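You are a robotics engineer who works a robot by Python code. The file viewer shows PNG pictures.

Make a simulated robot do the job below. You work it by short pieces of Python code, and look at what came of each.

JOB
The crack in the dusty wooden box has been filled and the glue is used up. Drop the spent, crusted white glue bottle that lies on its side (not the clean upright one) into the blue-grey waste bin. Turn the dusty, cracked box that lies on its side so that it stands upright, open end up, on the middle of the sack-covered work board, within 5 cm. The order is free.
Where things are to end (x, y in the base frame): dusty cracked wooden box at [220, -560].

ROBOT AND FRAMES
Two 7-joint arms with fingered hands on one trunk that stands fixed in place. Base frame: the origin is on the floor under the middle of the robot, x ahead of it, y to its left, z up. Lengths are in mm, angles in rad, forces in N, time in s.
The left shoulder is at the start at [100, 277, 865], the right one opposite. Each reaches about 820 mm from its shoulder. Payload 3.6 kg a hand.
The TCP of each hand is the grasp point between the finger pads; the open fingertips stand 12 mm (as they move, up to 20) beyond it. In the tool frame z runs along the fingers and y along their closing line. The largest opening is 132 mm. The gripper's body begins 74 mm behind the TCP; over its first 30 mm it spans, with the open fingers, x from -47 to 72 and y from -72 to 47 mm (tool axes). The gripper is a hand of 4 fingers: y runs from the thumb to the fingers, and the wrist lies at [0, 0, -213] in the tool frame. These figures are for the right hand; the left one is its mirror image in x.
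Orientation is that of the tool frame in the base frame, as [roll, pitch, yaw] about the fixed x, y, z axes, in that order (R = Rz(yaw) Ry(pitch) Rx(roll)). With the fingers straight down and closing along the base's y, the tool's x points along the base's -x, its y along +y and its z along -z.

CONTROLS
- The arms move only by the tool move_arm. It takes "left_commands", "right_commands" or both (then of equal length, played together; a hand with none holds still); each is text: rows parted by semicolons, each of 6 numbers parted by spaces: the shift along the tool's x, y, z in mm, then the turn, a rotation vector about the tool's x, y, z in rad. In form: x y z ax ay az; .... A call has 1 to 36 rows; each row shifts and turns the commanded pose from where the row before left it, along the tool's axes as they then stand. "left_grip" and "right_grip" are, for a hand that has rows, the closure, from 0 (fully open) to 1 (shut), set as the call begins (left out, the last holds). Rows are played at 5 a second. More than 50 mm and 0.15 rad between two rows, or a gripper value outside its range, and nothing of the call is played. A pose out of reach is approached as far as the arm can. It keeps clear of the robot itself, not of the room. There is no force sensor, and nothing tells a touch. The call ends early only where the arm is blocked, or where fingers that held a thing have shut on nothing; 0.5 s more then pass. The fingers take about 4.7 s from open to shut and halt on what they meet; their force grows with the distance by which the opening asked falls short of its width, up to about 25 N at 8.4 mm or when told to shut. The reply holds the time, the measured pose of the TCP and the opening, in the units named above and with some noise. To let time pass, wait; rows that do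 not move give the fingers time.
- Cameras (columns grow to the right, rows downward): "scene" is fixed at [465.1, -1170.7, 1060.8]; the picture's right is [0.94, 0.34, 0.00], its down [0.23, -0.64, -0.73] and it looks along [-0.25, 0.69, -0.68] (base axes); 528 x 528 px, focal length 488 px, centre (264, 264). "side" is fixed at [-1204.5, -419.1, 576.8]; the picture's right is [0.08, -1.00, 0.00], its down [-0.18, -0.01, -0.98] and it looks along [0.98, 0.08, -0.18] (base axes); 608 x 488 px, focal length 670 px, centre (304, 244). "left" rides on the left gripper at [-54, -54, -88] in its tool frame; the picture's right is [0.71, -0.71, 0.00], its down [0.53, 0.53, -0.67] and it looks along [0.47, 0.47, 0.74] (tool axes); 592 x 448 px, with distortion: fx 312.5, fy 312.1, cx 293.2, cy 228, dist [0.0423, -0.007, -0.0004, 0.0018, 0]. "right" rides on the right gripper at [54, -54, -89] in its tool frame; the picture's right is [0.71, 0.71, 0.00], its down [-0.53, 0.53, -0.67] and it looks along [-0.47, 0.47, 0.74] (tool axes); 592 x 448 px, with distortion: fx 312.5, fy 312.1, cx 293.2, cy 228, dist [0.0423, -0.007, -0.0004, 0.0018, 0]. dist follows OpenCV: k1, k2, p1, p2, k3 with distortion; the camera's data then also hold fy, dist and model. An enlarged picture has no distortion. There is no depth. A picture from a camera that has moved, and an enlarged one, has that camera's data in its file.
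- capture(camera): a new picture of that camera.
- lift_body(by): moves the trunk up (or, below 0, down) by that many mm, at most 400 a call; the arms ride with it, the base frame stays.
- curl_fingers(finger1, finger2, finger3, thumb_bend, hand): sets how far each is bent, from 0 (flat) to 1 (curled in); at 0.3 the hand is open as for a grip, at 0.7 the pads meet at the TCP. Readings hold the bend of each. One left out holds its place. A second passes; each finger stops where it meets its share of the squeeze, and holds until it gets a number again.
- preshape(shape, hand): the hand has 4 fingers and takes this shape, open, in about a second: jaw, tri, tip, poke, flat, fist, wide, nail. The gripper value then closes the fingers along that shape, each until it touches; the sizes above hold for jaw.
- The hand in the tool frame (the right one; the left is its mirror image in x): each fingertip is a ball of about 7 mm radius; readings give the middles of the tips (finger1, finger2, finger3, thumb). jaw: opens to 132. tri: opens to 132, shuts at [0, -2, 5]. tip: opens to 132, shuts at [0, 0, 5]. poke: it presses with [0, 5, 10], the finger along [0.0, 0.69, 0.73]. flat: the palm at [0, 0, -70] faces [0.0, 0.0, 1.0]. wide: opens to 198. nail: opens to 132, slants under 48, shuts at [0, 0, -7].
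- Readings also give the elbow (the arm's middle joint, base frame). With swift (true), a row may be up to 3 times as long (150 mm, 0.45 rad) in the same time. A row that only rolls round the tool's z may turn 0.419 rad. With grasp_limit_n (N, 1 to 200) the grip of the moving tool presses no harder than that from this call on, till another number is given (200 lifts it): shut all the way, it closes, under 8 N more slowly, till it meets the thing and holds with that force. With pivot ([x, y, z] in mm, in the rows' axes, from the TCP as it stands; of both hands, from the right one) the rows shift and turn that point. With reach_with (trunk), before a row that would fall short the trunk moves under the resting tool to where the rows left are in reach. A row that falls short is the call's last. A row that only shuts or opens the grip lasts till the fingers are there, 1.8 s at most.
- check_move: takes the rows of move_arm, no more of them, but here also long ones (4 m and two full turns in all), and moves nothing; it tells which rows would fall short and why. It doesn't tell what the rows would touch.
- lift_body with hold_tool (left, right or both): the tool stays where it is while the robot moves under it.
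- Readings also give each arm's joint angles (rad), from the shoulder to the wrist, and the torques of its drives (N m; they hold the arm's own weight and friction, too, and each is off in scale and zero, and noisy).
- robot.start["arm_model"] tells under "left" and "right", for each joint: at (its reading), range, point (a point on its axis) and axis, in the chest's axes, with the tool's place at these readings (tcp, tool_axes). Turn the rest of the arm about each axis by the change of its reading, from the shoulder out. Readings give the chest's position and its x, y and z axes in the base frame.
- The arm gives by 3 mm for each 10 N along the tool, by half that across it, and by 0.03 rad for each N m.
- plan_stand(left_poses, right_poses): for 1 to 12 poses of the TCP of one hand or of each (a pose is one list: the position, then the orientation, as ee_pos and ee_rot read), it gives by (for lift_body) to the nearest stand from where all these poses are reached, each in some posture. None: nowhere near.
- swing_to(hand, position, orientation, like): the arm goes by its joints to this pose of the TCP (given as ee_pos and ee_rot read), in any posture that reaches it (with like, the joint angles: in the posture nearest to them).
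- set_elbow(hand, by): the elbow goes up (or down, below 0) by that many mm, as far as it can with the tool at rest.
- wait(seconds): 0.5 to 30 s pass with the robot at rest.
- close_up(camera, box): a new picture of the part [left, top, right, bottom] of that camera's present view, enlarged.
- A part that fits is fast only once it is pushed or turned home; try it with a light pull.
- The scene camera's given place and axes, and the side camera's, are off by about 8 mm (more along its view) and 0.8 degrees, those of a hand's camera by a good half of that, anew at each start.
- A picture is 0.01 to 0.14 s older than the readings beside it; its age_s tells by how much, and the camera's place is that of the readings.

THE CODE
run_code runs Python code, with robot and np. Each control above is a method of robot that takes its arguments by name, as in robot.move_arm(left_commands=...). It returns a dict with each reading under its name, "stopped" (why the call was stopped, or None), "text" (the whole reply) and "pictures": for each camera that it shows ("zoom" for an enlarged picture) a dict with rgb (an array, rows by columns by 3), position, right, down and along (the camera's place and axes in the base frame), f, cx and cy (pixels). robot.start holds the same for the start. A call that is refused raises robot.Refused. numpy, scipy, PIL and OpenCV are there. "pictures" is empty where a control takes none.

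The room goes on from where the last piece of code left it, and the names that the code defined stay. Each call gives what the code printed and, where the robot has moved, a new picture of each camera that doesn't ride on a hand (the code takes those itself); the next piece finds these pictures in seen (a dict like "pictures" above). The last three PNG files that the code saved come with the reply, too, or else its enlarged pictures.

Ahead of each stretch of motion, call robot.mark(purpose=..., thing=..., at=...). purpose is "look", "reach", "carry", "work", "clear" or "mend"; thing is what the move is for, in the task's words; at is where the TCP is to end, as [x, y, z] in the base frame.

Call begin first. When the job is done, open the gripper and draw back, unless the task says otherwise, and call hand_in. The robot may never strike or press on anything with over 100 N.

Request:
begin()

```text
The code runs in /workdir/runs/start0.
t: 0.0
left_ee_pos: [288.5, -26.3, 580.6]
left_ee_rot: [-3.14, -0.002, 3.141]
left_grip_width: 131.8
left_shape: jaw
left_bend: [0.3, 0.3, 0.3, 0.3]
left_fingertips: [[-73.1, -0.1, 5.3], [-0.1, 73.0, 3.8], [72.8, -0.4, 5.3], [0.0, -73.2, 5.0]]
left_joint angles: [1.475, 0.244, -1.257, 2.037, -1.902, 1.761, 0.456]
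left_joint torques: [11.4, 1.73, 5.54, 2.14, -0.2, -0.11, 0.07]
left_elbow: [389.4, 238.9, 749.6]
right_ee_pos: [272.0, -317.7, 485.6]
right_ee_rot: [3.141, -0.001, -3.141]
right_grip_width: 131.9
right_shape: jaw
right_bend: [0.3, 0.3, 0.3, 0.3]
right_fingertips: [[72.4, 0.1, 5.4], [-0.5, 72.4, 5.0], [-71.9, 0.2, 4.8], [0.1, -72.8, 4.9]]
right_joint angles: [0.133, 1.026, -0.368, 2.491, 0.836, -1.719, -0.602]
right_joint torques: [2.05, 5.26, 2.81, 3.84, 0.06, -0.21, 0.03]
right_elbow: [89.6, -537.8, 680.8]
trunk travel left (down, up): [-134.0, 541.0]
chest position: [56.7, 0.3, 857.0]
chest axes: [[0.9631, -0.0004, -0.2692], [0.0004, 1.0, 0.0001], [0.2692, -0.0002, 0.9631]]
at 0 s; pictures: scene, side
```

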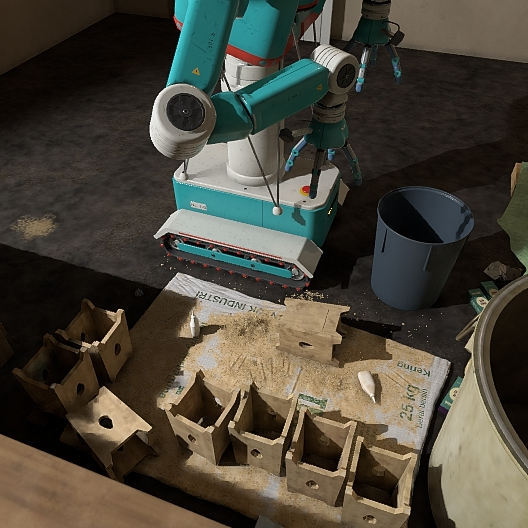

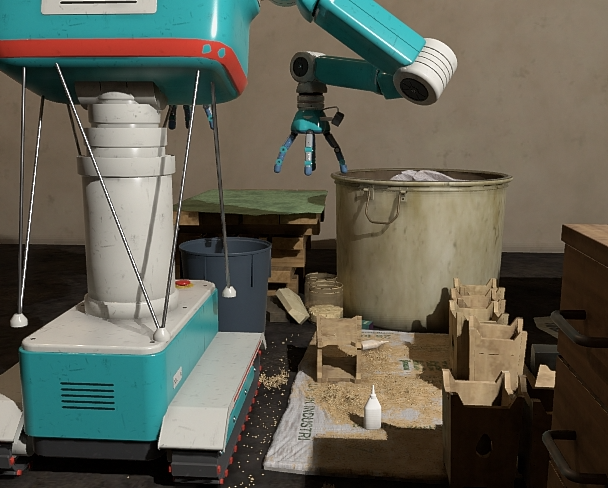

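```python
from PIL import Image
print(robot.start.keys())
for k,v in robot.start['pictures'].items():
    print(k,{a:b for a,b in v.items() if a!='rgb'})
print(robot.start['arm_model'])
z1=robot.close_up(camera='scene',box=[260,270,400,410])
z2=robot.close_up(camera='side',box=[290,290,420,420])
z3=robot.capture(camera='right')
print(z1['text']);print(z3['text'])
def sv(p,n): Image.fromarray(p['rgb']).save(n)
sv(z1['pictures']['zoom'],'a.png');sv(z2['pictures']['zoom'],'b.png');sv(z3['pictures']['right'],'c.png')
```

```text
dict_keys(['stopped', 'text', 't', 'left_ee_pos', 'left_ee_rot', 'left_grip_width', 'left_shape', 'left_bend', 'left_fingertips', 'left_joint angles', 'left_joint torques', 'left_elbow', 'right_ee_pos', 'right_ee_rot', 'right_grip_width', 'right_shape', 'right_bend', 'right_fingertips', 'right_joint angles', 'right_joint torques', 'right_elbow', 'trunk travel left (down, up)', 'chest position', 'chest axes', 'pictures', 'arm_model'])
scene {'position': array([  465.1, -1170.7,  1060.8]), 'right': array([0.9406, 0.3396, 0.    ]), 'down': array([ 0.2308, -0.6391, -0.7337]), 'along': array([-0.2492,  0.6901, -0.6795]), 'f': 488.3, 'cx': 264.0, 'cy': 264.0, 'age_s': 0.049}
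right {'position': array([ 218.1, -372.6,  575.6]), 'right': array([-7.060e-01,  7.082e-01, -4.000e-04]), 'down': array([0.5273, 0.5259, 0.6674]), 'along': array([ 0.4729,  0.471 , -0.7447]), 'f': 312.5, 'cx': 293.2, 'cy': 228.0, 'fy': 312.1, 'dist': array([ 0.0423, -0.007 , -0.0004,  0.0018,  0.    ]), 'model': 'radial', 'age_s': 0.026}
left {'position': array([342.8, -80.4, 667.9]), 'right': array([-7.072e-01, -7.070e-01, -7.000e-04]), 'down': array([-0.5258,  0.5252,  0.6691]), 'along': array([-0.4726,  0.4735, -0.7432]), 'f': 312.5, 'cx': 293.2, 'cy': 228.0, 'fy': 312.1, 'dist': array([ 0.0423, -0.007 , -0.0004,  0.0018,  0.    ]), 'model': 'radial', 'age_s': 0.022}
side {'position': array([-1204.5,  -419.1,   576.8]), 'right': array([ 0.0814, -0.9967,  0.    ]), 'down': array([-0.1777, -0.0145, -0.984 ]), 'along': array([ 0.9807,  0.0801, -0.1782]), 'f': 670.4, 'cx': 304.0, 'cy': 244.0, 'age_s': 0.018}
{'left': {'at': [1.47428, 0.24504, -1.25594, 2.03732, -1.90293, 1.76051, 0.45571], 'range': [[-1.15192, 2.96706], [-0.40143, 2.56563], [-2.56563, 2.56563], [0.03491, 2.51327], [-2.86234, 2.86234], [-2.00713, 2.00713], [-3.00197, 3.00197]], 'point': [[18.9, 214.6, 1.3], [38.9, 277.3, 18.7], [131.9, 275.0, 8.6], [348.3, 240.6, -14.3], [330.9, 145.6, -10.8], [239.5, -27.1, 1.9], [254.3, -27.1, -51.1]], 'axis': [[0.0002, -0.9554, -0.2955], [0.0956, -0.2941, 0.951], [-0.9939, 0.024, 0.1073], [-0.1077, -0.0163, -0.9941], [0.4668, 0.882, -0.065], [0.8649, -0.44, 0.2414], [-0.269, -0.0004, 0.9631]], 'slides': [False, False, False, False, False, False, False], 'tcp': [296.8, -27.0, -203.1], 'tool_axes': [[-0.9631, -0.0001, -0.269], [-0.0002, 1.0, 0.0003], [0.269, 0.0004, -0.9631]]}, 'right': {'at': [0.13282, 1.02678, -0.36896, 2.49058, 0.83566, -1.71932, -0.60301], 'range': [[-1.15192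, 2.96706], [-0.40143, 2.56563], [-2.56563, 2.56563], [0.03491, 2.51327], [-2.86234, 2.86234], [-2.00713, 2.00713], [-3.00197, 3.00197]], 'point': [[18.9, -214.5, 1.3], [21.5, -282.5, 1.5], [30.8, -362.4, -46.4], [80.4, -542.3, -163.5], [150.5, -477.1, -149.9], [248.5, -317.6, -92.5], [263.3, -317.6, -145.5]], 'axis': [[-0.0003, -0.9553, 0.2956], [-0.9911, -0.0391, -0.1274], [0.0994, -0.8537, -0.5112], [0.2746, -0.4703, 0.8387], [0.5004, 0.8147, 0.293], [0.7932, -0.5671, 0.222], [0.2691, -0.0007, -0.9631]], 'slides': [False, False, False, False, False, False, False], 'tcp': [305.8, -317.7, -297.6], 'tool_axes': [[-0.9631, -0.0001, -0.2691], [0.0001, 1.0, -0.0007], [0.2691, -0.0007, -0.9631]]}}
3.77 times; it has an f, cx and cy of its own
taken
at 0 s; pictures: a.png, b.png, c.png
```

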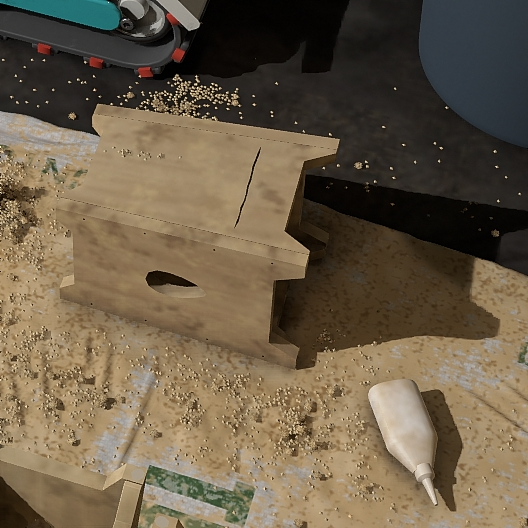

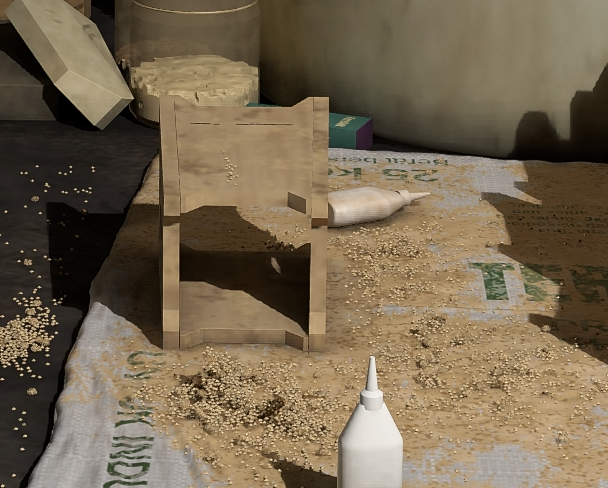

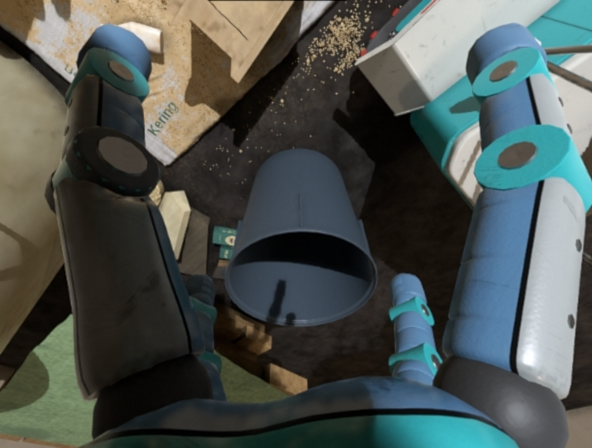

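```python
Z={}
Z['s1']=z1['pictures']['zoom'];Z['d1']=z2['pictures']['zoom'];Z['r0']=z3['pictures']['right']
def cu(name,cam,box,scale=1):
    p=robot.close_up(camera=cam,box=box)['pictures']['zoom'];Z[name]=p
    im=Image.fromarray(p['rgb'])
    if scale!=1: im=im.resize((int(im.width*scale),int(im.height*scale)),Image.LANCZOS)
    im.save(name+'.png');print(name,p['rgb'].shape,p['f'],p['cx'],p['cy'])
cu('d2','side',[298,308,388,388],2)
cu('s2','scene',[270,285,358,373],2)
cu('s3','scene',[150,350,430,528],2)
```

```text
d2 (488, 608, 3) 4089.3 66.1 -390.4
s2 (528, 528, 3) 2930.0 -36.0 -126.0
s3 (528, 528, 3) 920.9 215.0 30.2
at 0 s; pictures: d2.png, s2.png, s3.png
```

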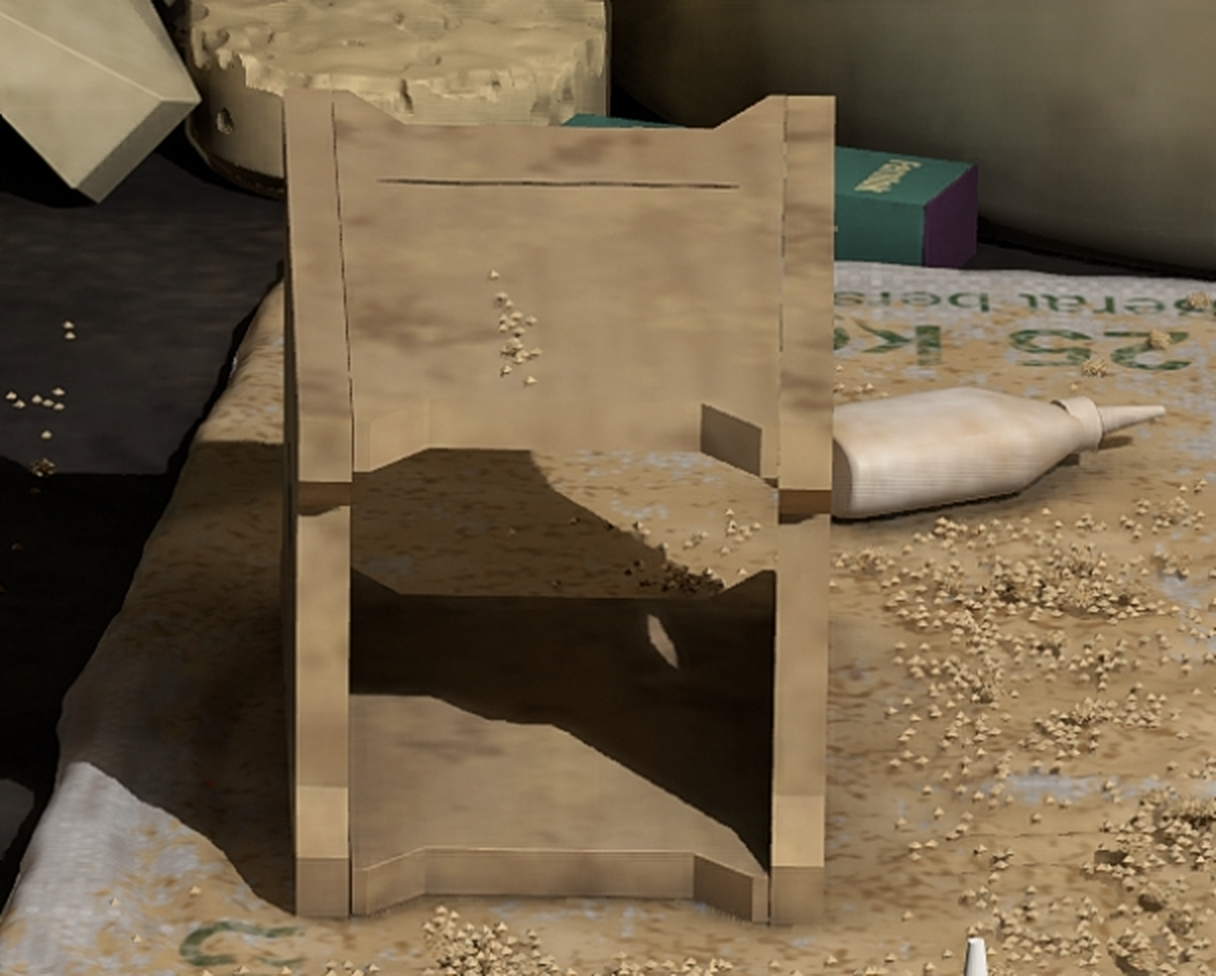

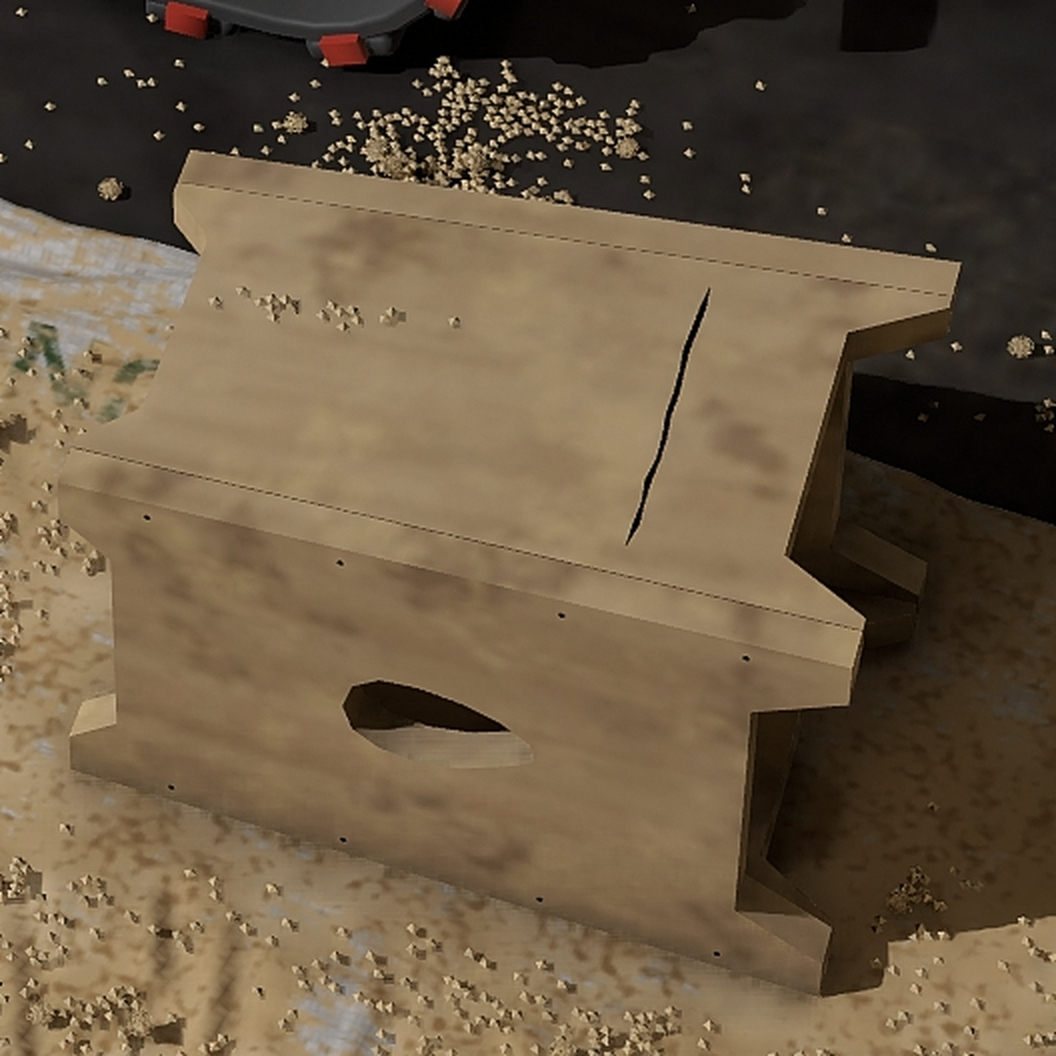

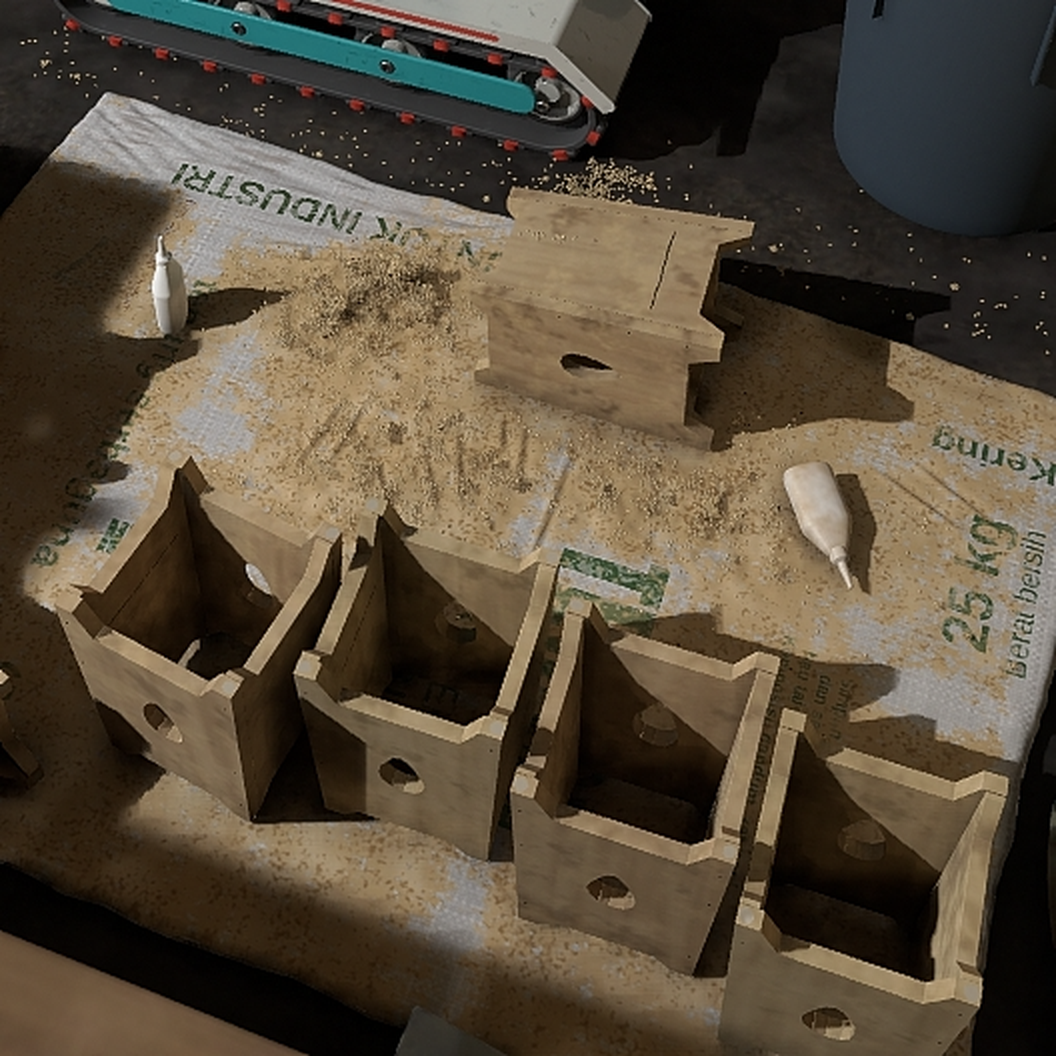

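```python
import cv2
from scipy.spatial.transform import Rotation as Rot
np.set_printoptions(precision=1,suppress=True)
def ray(p,u,v,s=1):
    u=(u+0.5)/s-0.5 if False else u/s; v=v/s
    if 'dist' in p and p.get('dist') is not None:
        K=np.array([[p['f'],0,p['cx']],[0,p.get('fy',p['f']),p['cy']],[0,0,1]])
        x,y=cv2.undistortPoints(np.array([[[u,v]]],float),K,np.array(p['dist']))[0,0]
    else:
        x=(u-p['cx'])/p['f'];y=(v-p['cy'])/p['f']
    d=x*np.array(p['right'])+y*np.array(p['down'])+np.array(p['along'])
    return np.array(p['position'],float),d/np.linalg.norm(d)
def tri(*rs):
    A=np.zeros((3,3));b=np.zeros(3)
    for o,d in rs:
        M=np.eye(3)-np.outer(d,d);A+=M;b+=M@o
    X=np.linalg.solve(A,b)
    return X,[round(float(np.linalg.norm(np.cross(X-o,d))),1) for o,d in rs]
def onz(r,z):
    o,d=r;return o+d*(z-o[2])/d[2]
def proj(p,X,s=1):
    X=np.atleast_2d(X)-np.array(p['position'])
    c=np.stack([X@np.array(p['right']),X@np.array(p['down']),X@np.array(p['along'])],1)
    if 'dist' in p and p.get('dist') is not None:
        K=np.array([[p['f'],0,p['cx']],[0,p.get('fy',p['f']),p['cy']],[0,0,1]])
        return cv2.projectPoints(c,np.zeros(3),np.zeros(3),K,np.array(p['dist']))[0][:,0]*s
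    return np.stack([c[:,0]/c[:,2]*p['f']+p['cx'],c[:,1]/c[:,2]*p['f']+p['cy']],1)*s
pts={'T-+':((190,151),(298,482)),'T++':((961,262),(285,90)),'T+-':((853,668),(835,96)),'T--':((58,483),(832,490)),'B--':((70,768),(824,925))}
C={}
for k,(a,b) in pts.items():
    X,e=tri(ray(Z['s2'],*a,2),ray(Z['d2'],*b,2));C[k]=X;print(k,X,e)
print('B+-',onz(ray(Z['s2'],822,996,2),C['B--'][2]))
print('bottle tip',tri(ray(Z['s1'],436,503),ray(Z['d2'],1165,411,2)))
print('upright tip',tri(ray(Z['s3'],161,236,2),ray(Z['d1'],372,356)))
cu('s4','scene',[335,350,405,420],2)
cu('d3','side',[420,260,560,488],2)
cu('s5','scene',[360,170,500,320],2)
```

```text
T-+ [ 212.8 -321.1   98.5] [16.8, 16.8]
T++ [ 384.  -310.7  119.6] [13.3, 13.3]
T+- [ 387.1 -422.   118.2] [11.4, 11.4]
T-- [ 215.2 -418.2   97. ] [15.1, 15.1]
B-- [ 221.3 -420.2    9.2] [11.9, 11.9]
B+- [ 393.9 -408.4    9.2]
bottle tip (array([ 499.7, -494.9,   15.5]), [10.7, 10.7])
upright tip (array([  -2.8, -441.4,   98.3]), [12.2, 12.2])
s4 (528, 528, 3) 3683.4 -535.5 -648.7
d3 (488, 608, 3) 1434.9 -42.7 -34.2
s5 (528, 528, 3) 1718.9 -320.3 330.9
at 0 s; pictures: s4.png, d3.png, s5.png
```

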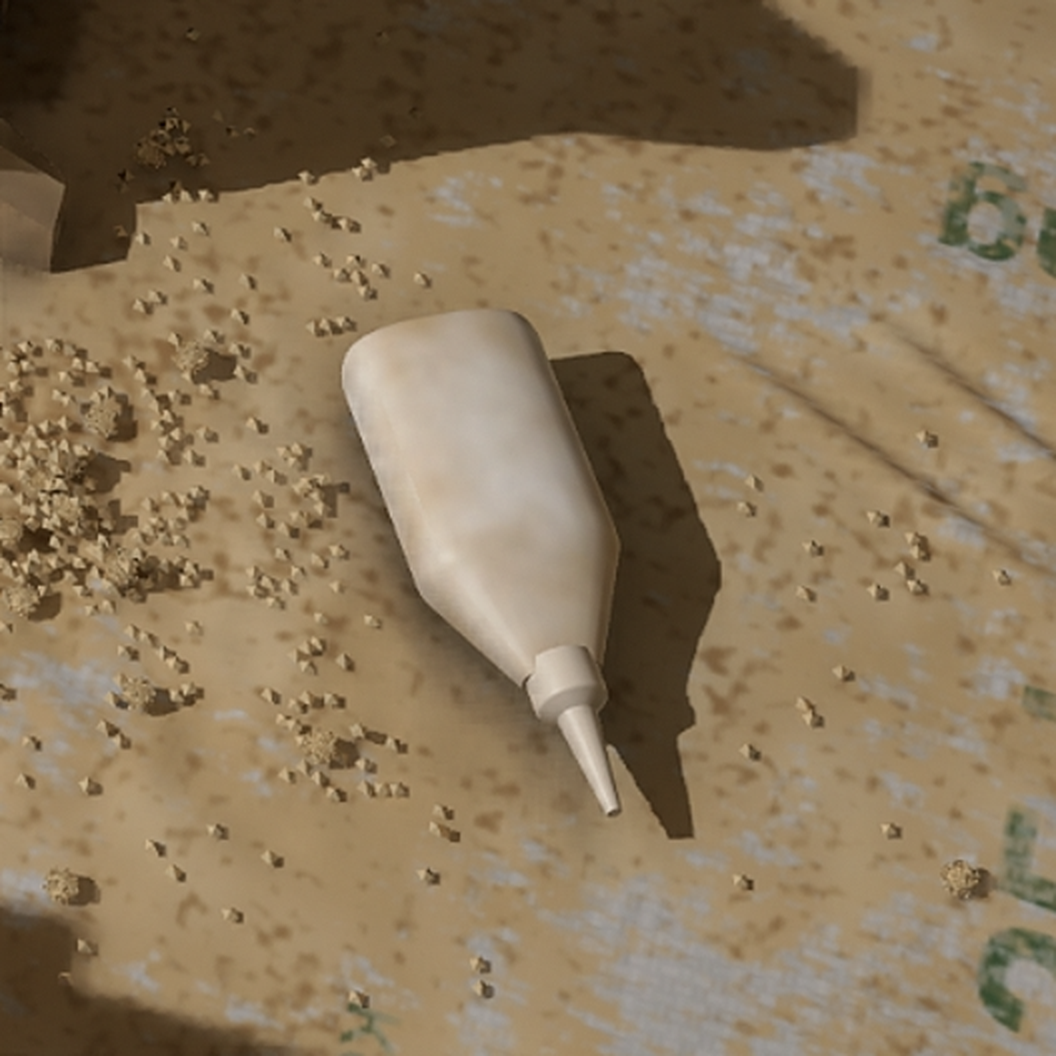

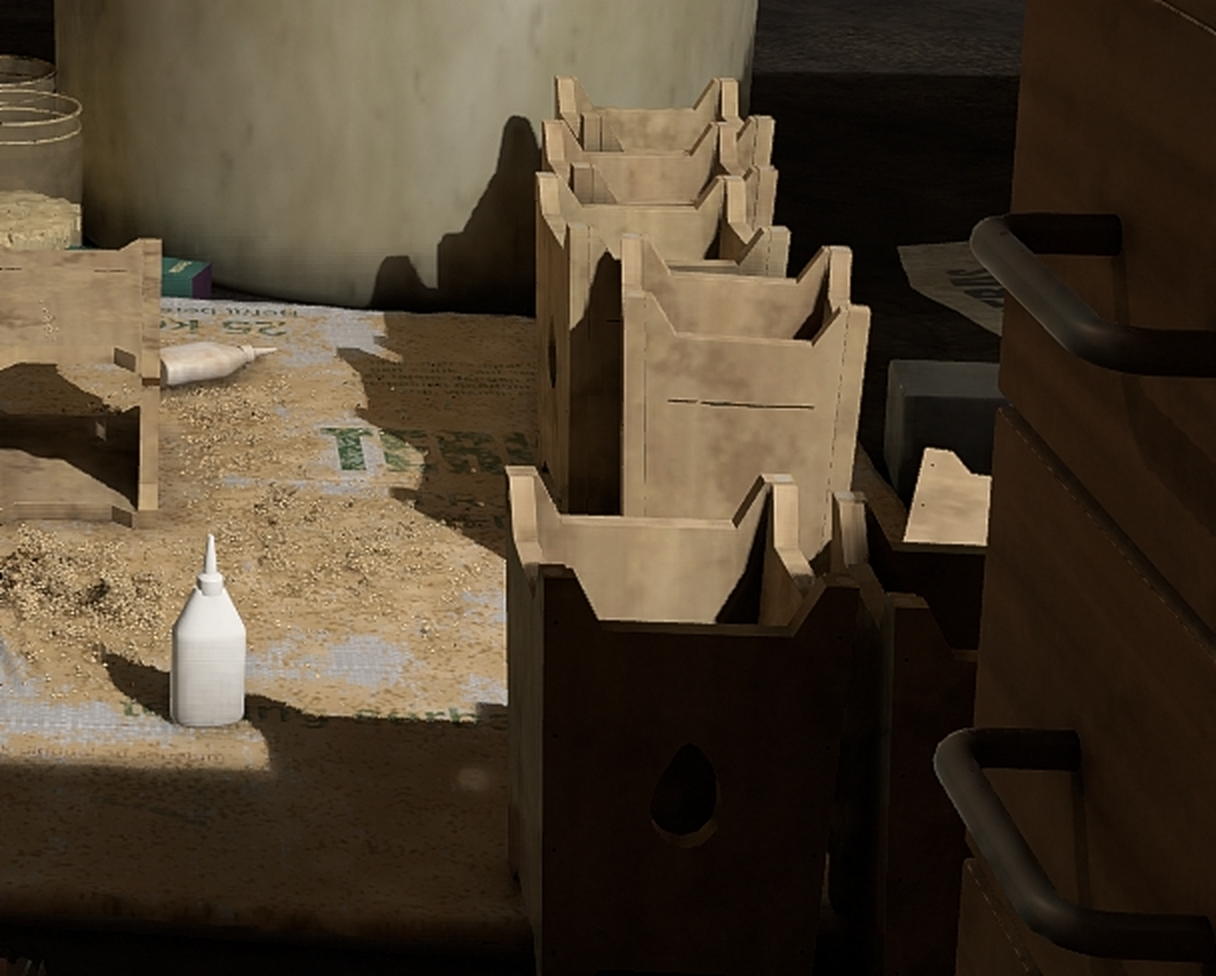

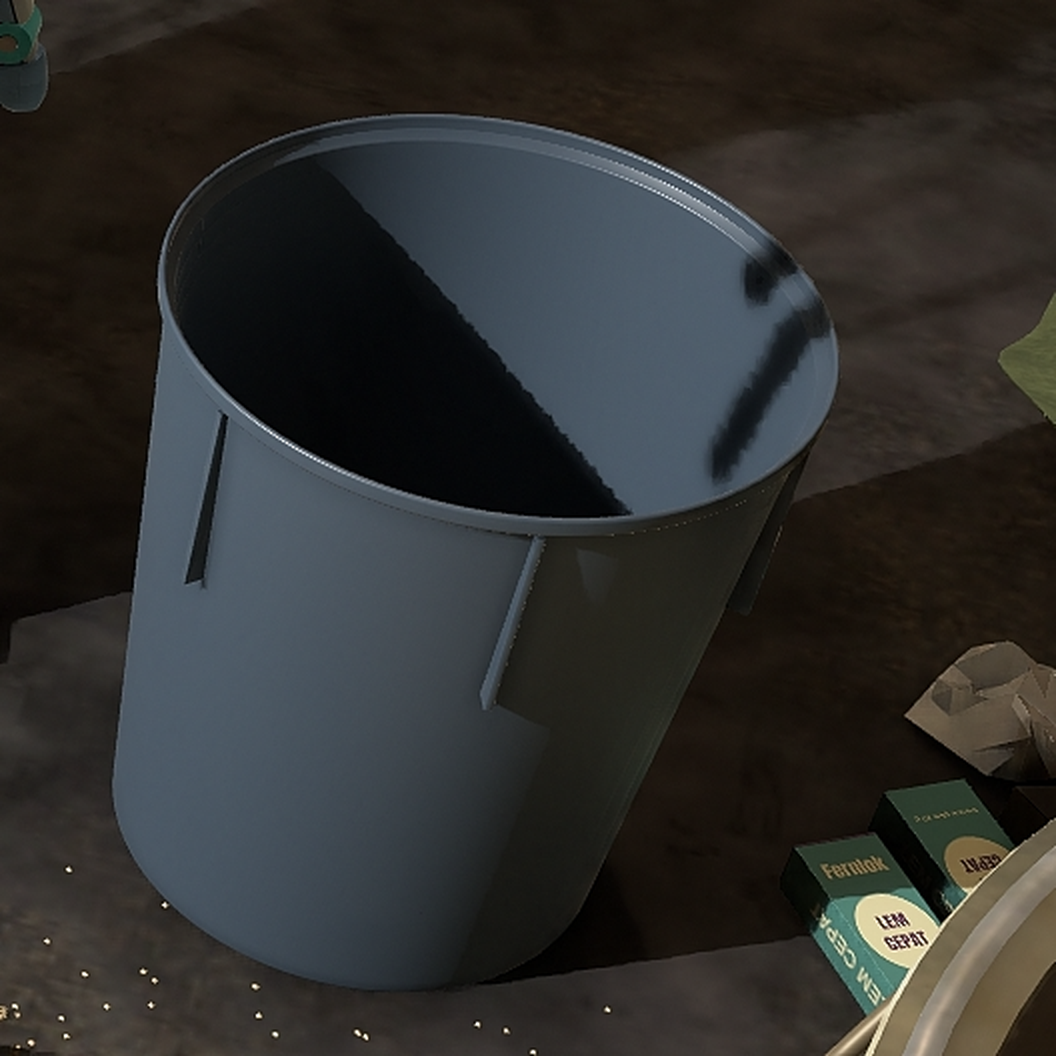

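```python
cu('s6','scene',[275,110,375,210],2)
cu('d4','side',[260,100,360,185],2)
cu('s7','scene',[335,20,415,100],2)
```

```text
s6 (528, 528, 3) 2578.4 -58.1 813.1
d4 (488, 608, 3) 3848.8 269.6 826.7
s7 (528, 528, 3) 3223.0 -468.6 1610.4
at 0 s; pictures: s6.png, d4.png, s7.png
```

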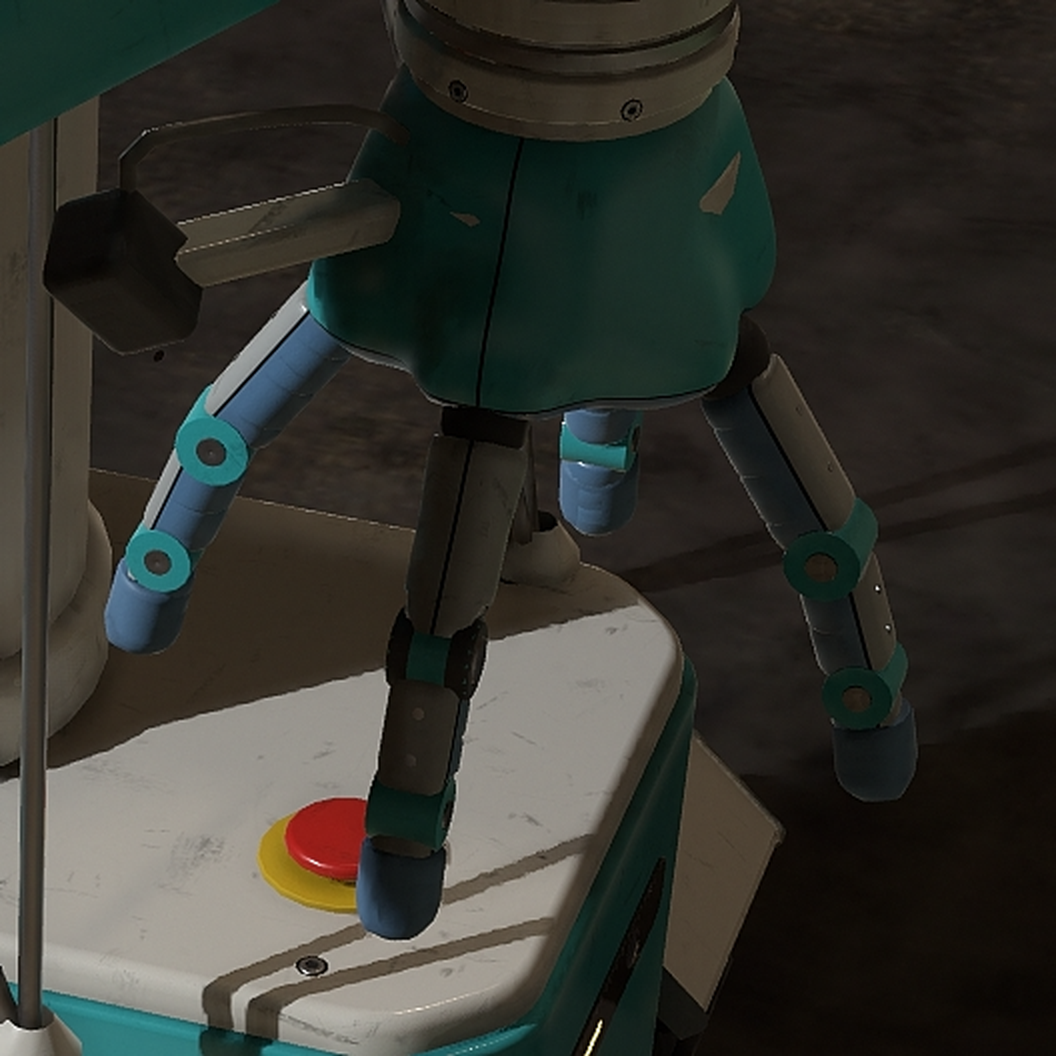

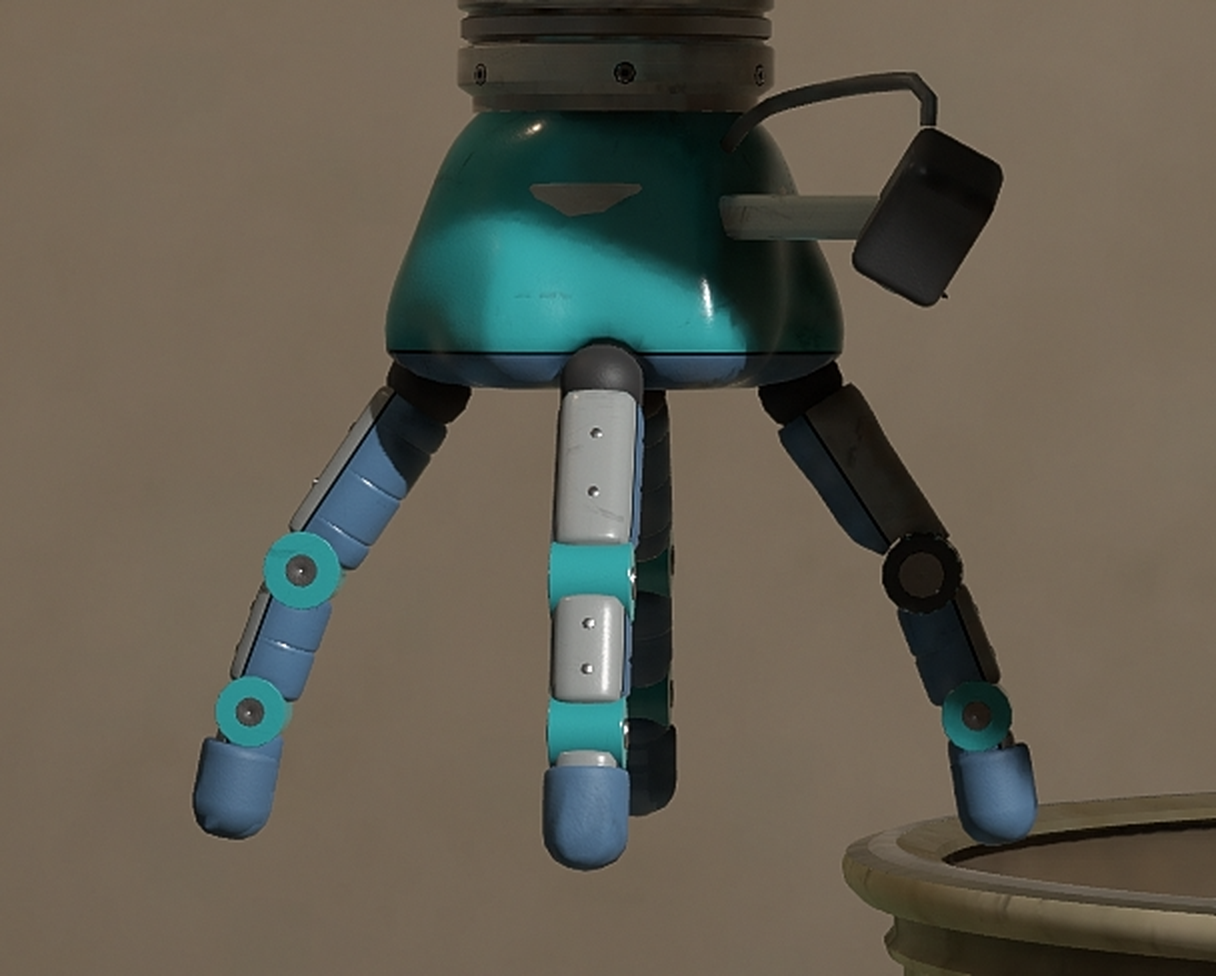

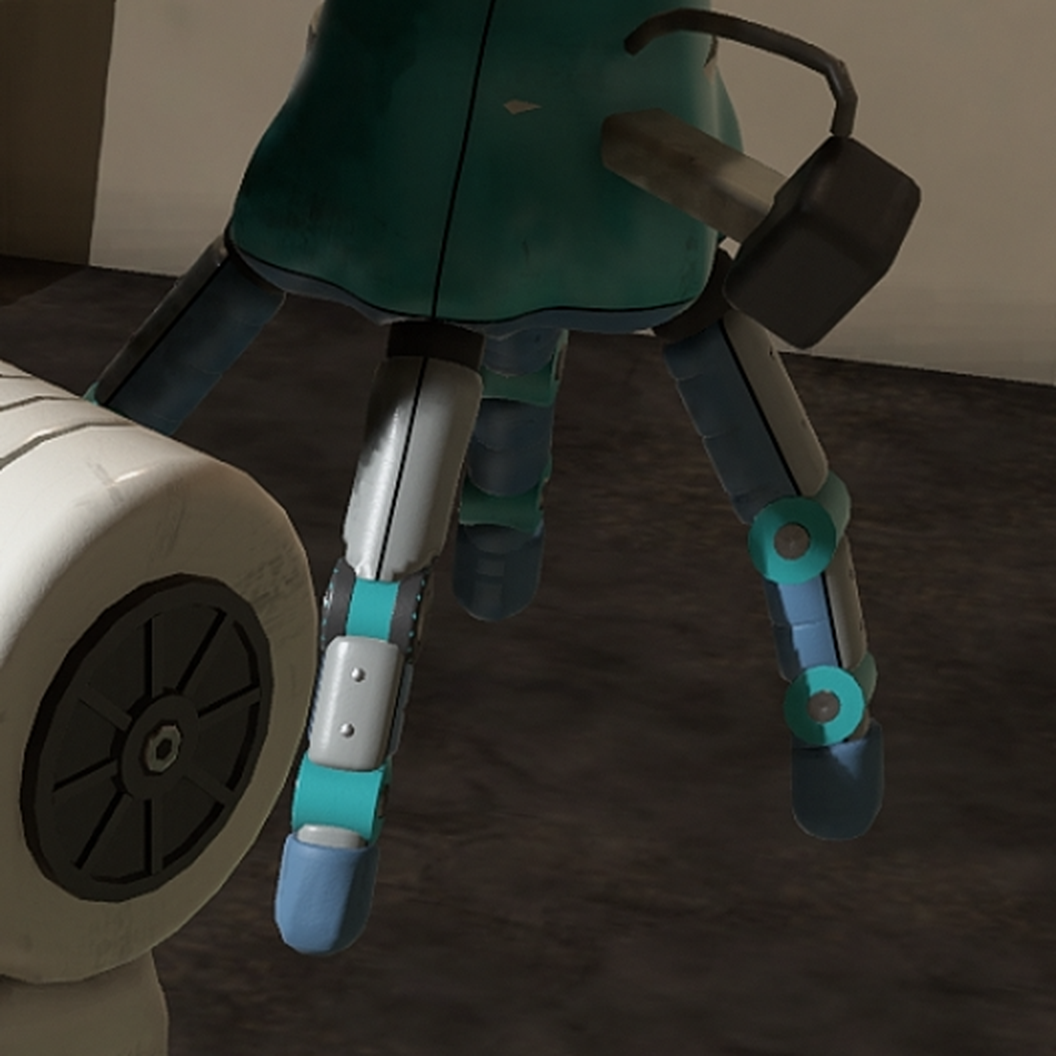

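```python
cu('d5','side',[150,80,240,150],2)
cu('r1','right',[110,0,330,170],2)
cu('r2','right',[200,130,420,340],2)
```

```text
d5 (488, 608, 3) 4528.8 1040.4 1115.5
r1 (450, 592, 3) 847.6 491.8 605.7
r2 (450, 592, 3) 672.8 260.7 210.1
at 0 s; pictures: d5.png, r1.png, r2.png
```

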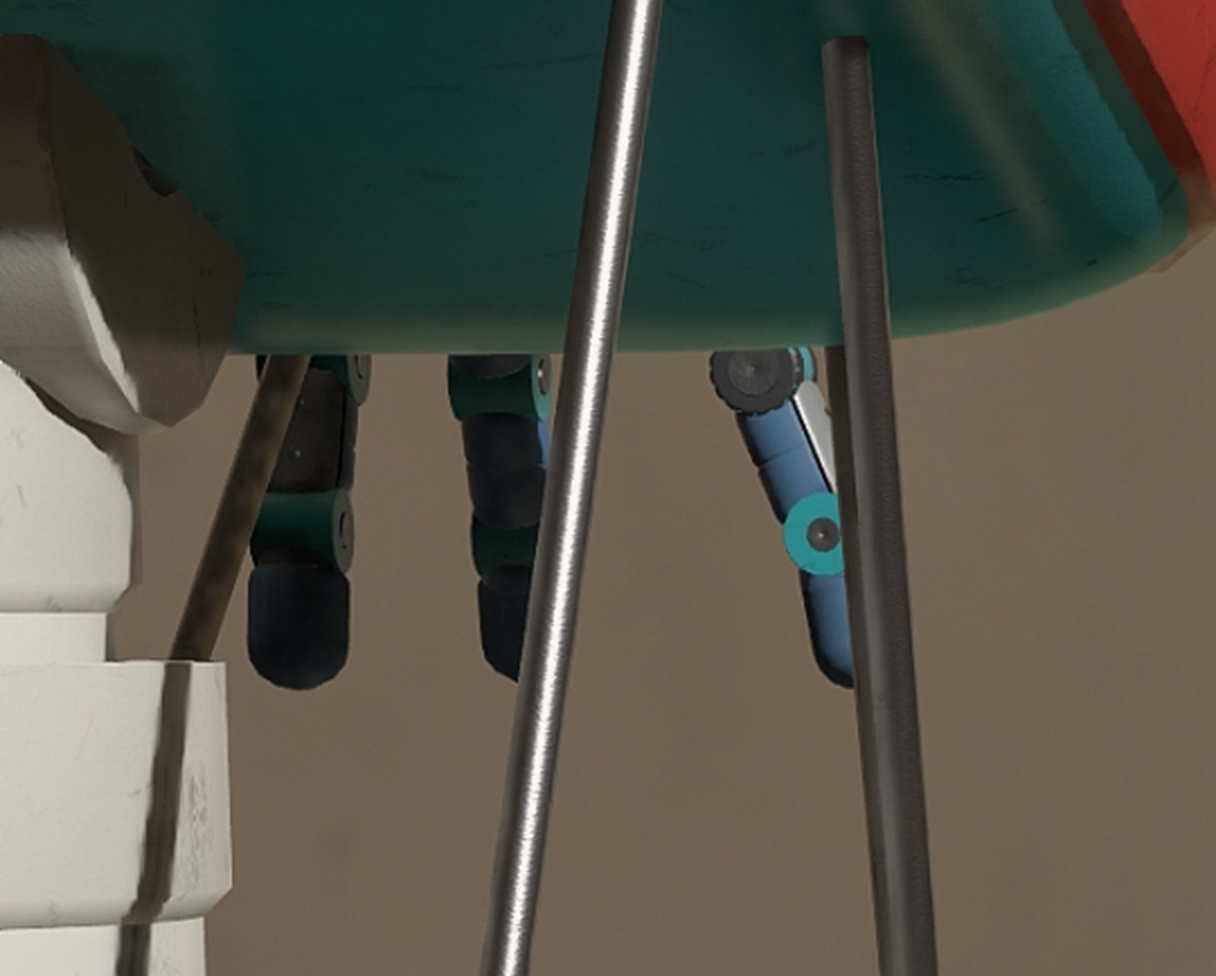

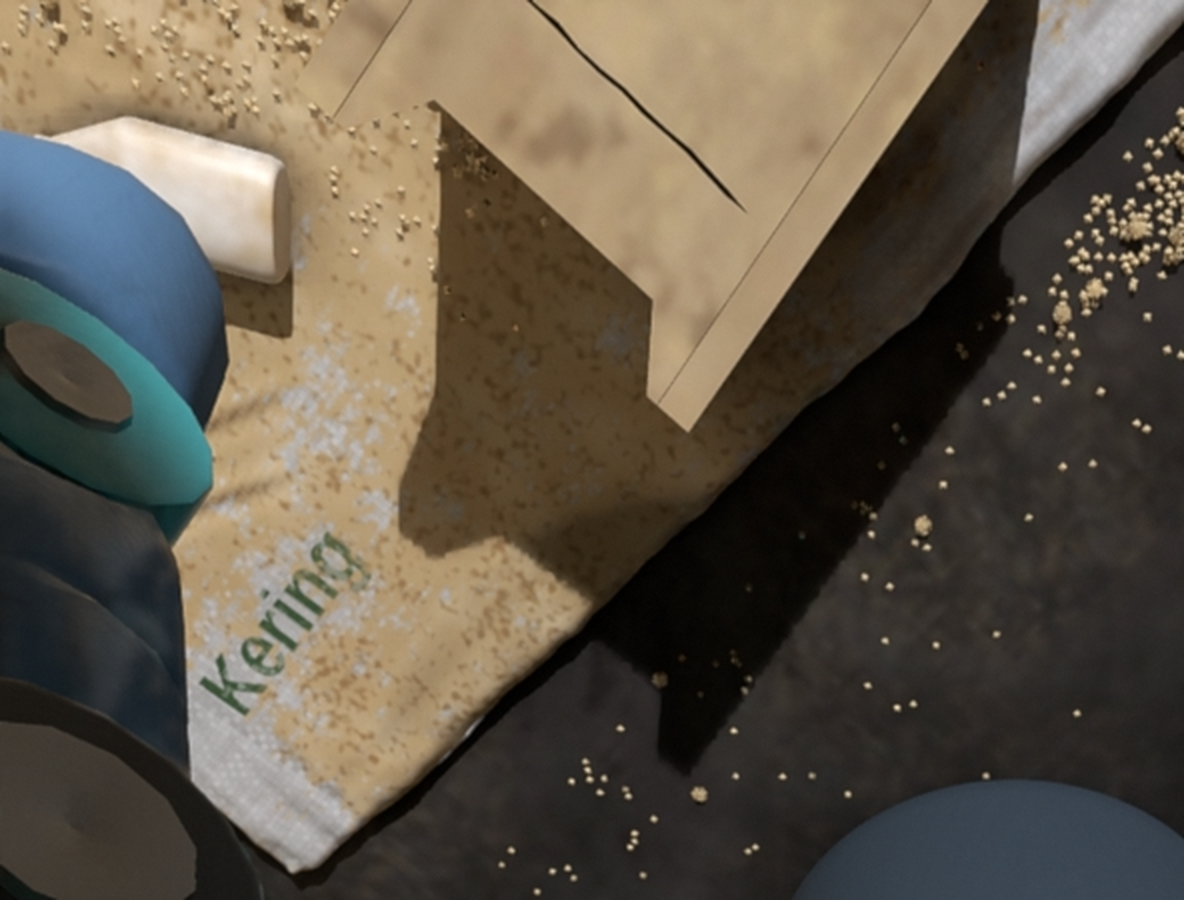

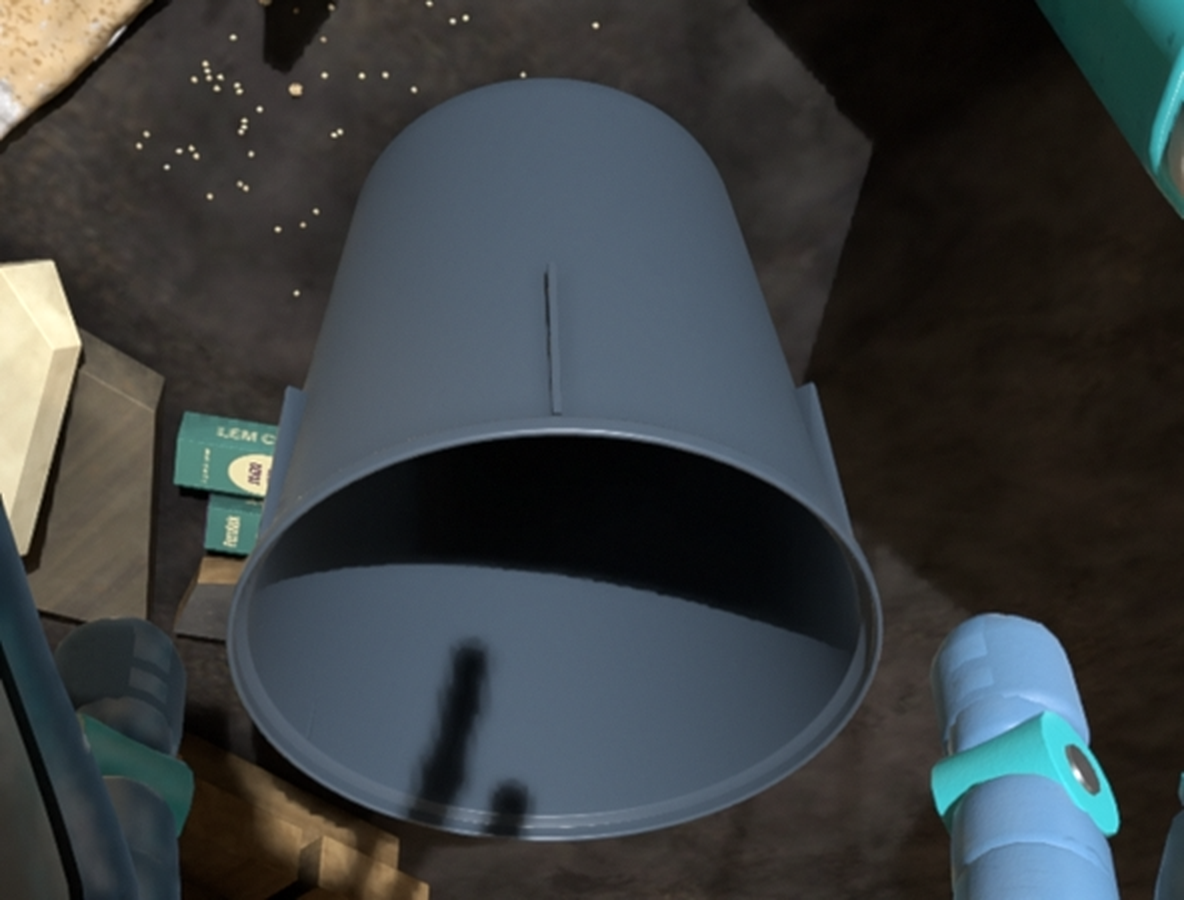

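```python
from scipy.optimize import least_squares
S=robot.start
def Rm(rpy): return Rot.from_euler('xyz',rpy).as_matrix()
def tipsW(r,h):
    return np.array(r[h+'_ee_pos'])+np.array(r[h+'_fingertips'])@Rm(r[h+'_ee_rot']).T
RT=tipsW(S,'right');LT=tipsW(S,'left')
def camof(n): return {'s':'scene','d':'side','r':'right','l':'left'}[n[0]]
known=[('s6',(143,620),RT[0]),('s6',(597,500),RT[1]),('s6',(873,765),RT[2]),('s6',(397,902),RT[3]),
('d4',(586,831),RT[0]),('d4',(232,802),RT[1]),('d4',(640,781),RT[2]),('d4',(998,808),RT[3]),
('s7',(837,800),LT[0]),('s7',(495,583),LT[1]),('s7',(320,915),LT[3]),('d5',(299,646),LT[2]),('d5',(858,646),LT[3])]
feat={k:[('s2',a),('d2',b)] for k,(a,b) in pts.items()}
feat['T++'].append(('r1',(690,432)));feat['T+-'].append(('r1',(298,88)))
feat['c+']=[('r1',(746,211)),('s2',(709,289)),('d2',(379,181))]
feat['c-']=[('s2',(627,545)),('d2',(739,187))]
feat['n+']=[('r1',(652,300)),('s2',(847,333)),('d2',(397,124))]
feat['n-']=[('r1',(433,100)),('s2',(787,555)),('d2',(714,128))]
feat['f1']=[('r1',(922,524)),('s2',(1020,346))]
feat['f2']=[('r1',(1061,313)),('s2',(627,147))]
feat['f3']=[('r1',(698,794)),('s1',(990,466))]
feat['btip']=[('s4',(613,812)),('d2',(1165,411))]
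feat['utip']=[('s3',(161,236)),('d2',(976,940))]
floorz={'f1':3,'f2':3,'f3':3}
CAL={c:np.zeros(6) for c in ['scene','side','right']}
def corr(p,c):
    q=dict(p);A=np.stack([p['right'],p['down'],p['along']],1)
    A2=A@Rot.from_rotvec(c[3:]).as_matrix()
    q['position']=np.array(p['position'])+A@c[:3];q['right'],q['down'],q['along']=A2.T
    return q
def P(n): return corr(Z[n],CAL[camof(n)])
def BA():
    cams=list(CAL);fk=list(feat)
    X0=[tri(*[ray(P(n),*uv,2) for n,uv in feat[k]])[0] for k in fk]
    def res(x):
        c={k:x[6*i:6*i+6] for i,k in enumerate(cams)};X=x[6*len(cams):].reshape(-1,3);r=[]
        for k in cams:
            m=0.55 if k=='right' else 1
            r+=list(c[k][:3]/(np.array([6,6,10])*m))+list(c[k][3:]/(0.01*m))
        def e(n,uv,X,sig):
            p=corr(Z[n],c[camof(n)]);d=(X-p['position'])@p['along']
            return list((proj(p,X,2)[0]-uv)/(2*p['f'])*d/sig)
        for n,uv,Xk in known: r+=e(n,uv,Xk,1.2)
        for i,k in enumerate(fk):
            for n,uv in feat[k]: r+=e(n,uv,X[i],0.8)
            if k in floorz: r.append((X[i][2]-floorz[k])/2)
        return np.array(r)
    x0=np.concatenate([CAL[k] for k in cams]+X0)
    s=least_squares(res,x0,x_scale='jac')
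    for i,k in enumerate(cams): CAL[k]=s.x[6*i:6*i+6];print(k,CAL[k][:3],np.degrees(CAL[k][3:]).round(2).tolist())
    print('cost',s.cost,len(s.fun),np.abs(s.fun).max())
    F={k:s.x[6*len(cams):].reshape(-1,3)[i] for i,k in enumerate(fk)}
    return F
F=BA()
for k,v in F.items(): print(k,v)
```

```text
scene [-30.  -11.7  15.8] [-2.04, 1.25, -1.69]
side [12.8 -1.1 -7. ] [0.15, -0.38, 0.54]
right [-8.9 15.4 34.1] [1.61, -0.98, 1.24]
cost 606.7174900917186 113 15.443245200425931
T-+ [ 224.4 -332.2   87.8]
T++ [ 390.5 -320.8  112.8]
T+- [ 393.8 -430.2  111.1]
T-- [ 227.4 -429.7   87.2]
B-- [ 237.3 -431.1   -2.7]
c+ [ 343.1 -341.9  107.8]
c- [ 345.  -413.2  107. ]
n+ [ 372.9 -345.4  110.6]
n- [ 374.9 -406.7  110. ]
f1 [ 401.1 -241.1   -0.4]
f2 [ 312.7 -254.1   33.9]
f3 [ 519.2 -242.5  -11. ]
btip [ 513.1 -502.5    7.9]
utip [  15.1 -456.    84.1]
at 0 s; pictures: none, as the robot has not moved
```

```python
ff={k:feat.pop(k) for k in ['f1','f2','f3']}
CAL={c:np.zeros(6) for c in ['scene','side','right']}
F=BA()
for k,v in F.items(): print(k,v)
for k,v in ff.items(): print(k,tri(*[ray(P(n),*uv,2) for n,uv in v]))
for uv in [(922,524),(1061,313),(698,794),(659,680),(1094,291),(1133,229)]:
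    X=onz(ray(P('r1'),*uv,2),3);print(uv,X,proj(P('s2'),X,2),proj(P('s1'),X))
```

```text
scene [-2.9  0.5 18.8] [-1.08, -0.49, -0.38]
side [-2.5 -4.6 -1.9] [0.08, 0.25, 0.24]
right [-0.9  2.9  0.9] [-0.19, -0.07, -0.09]
cost 37.54706451362585 98 2.884786280951171
T-+ [ 209.  -334.9   96.3]
T++ [ 376.2 -324.6  119.1]
T+- [ 380.7 -434.6  118.4]
T-- [ 212.6 -431.3   95.5]
B-- [ 219.2 -433.5    8. ]
c+ [ 328.2 -346.1  114.9]
c- [ 330.3 -416.5  114.2]
n+ [ 358.7 -349.4  117.2]
n- [ 361.3 -411.1  117.2]
btip [ 492.8 -507.5   17.2]
utip [  -0.8 -454.6   94.6]
f1 (array([ 384.7, -238.7,    0.4]), [0.0, 0.0])
f2 (array([ 295.2, -267.2,   65.1]), [2.7, 2.7])
f3 (array([ 504.3, -239.3,  -10.6]), [19.0, 19.0])
(922, 524) [ 383.9 -239.4    3. ] [[1017.1  339.7]] [[357.4 163.4]]
(1061, 313) [ 307.  -253.3    3. ] [[681.3 294.6]] [[251.8 149.2]]
(698, 794) [ 515. -230.    3.] [[1592.  464.]] [[538.1 202.4]]
(659, 680) [ 489.6 -267.8    3. ] [[1451.6  556.3]] [[493.9 231.4]]
(1094, 291) [ 295.7 -250.6    3. ] [[637.5 273.7]] [[238.1 142.6]]
(1133, 229) [ 276.1 -254.7    3. ] [[552.3 264.1]] [[211.3 139.6]]
at 0 s; pictures: none, as the robot has not moved
```

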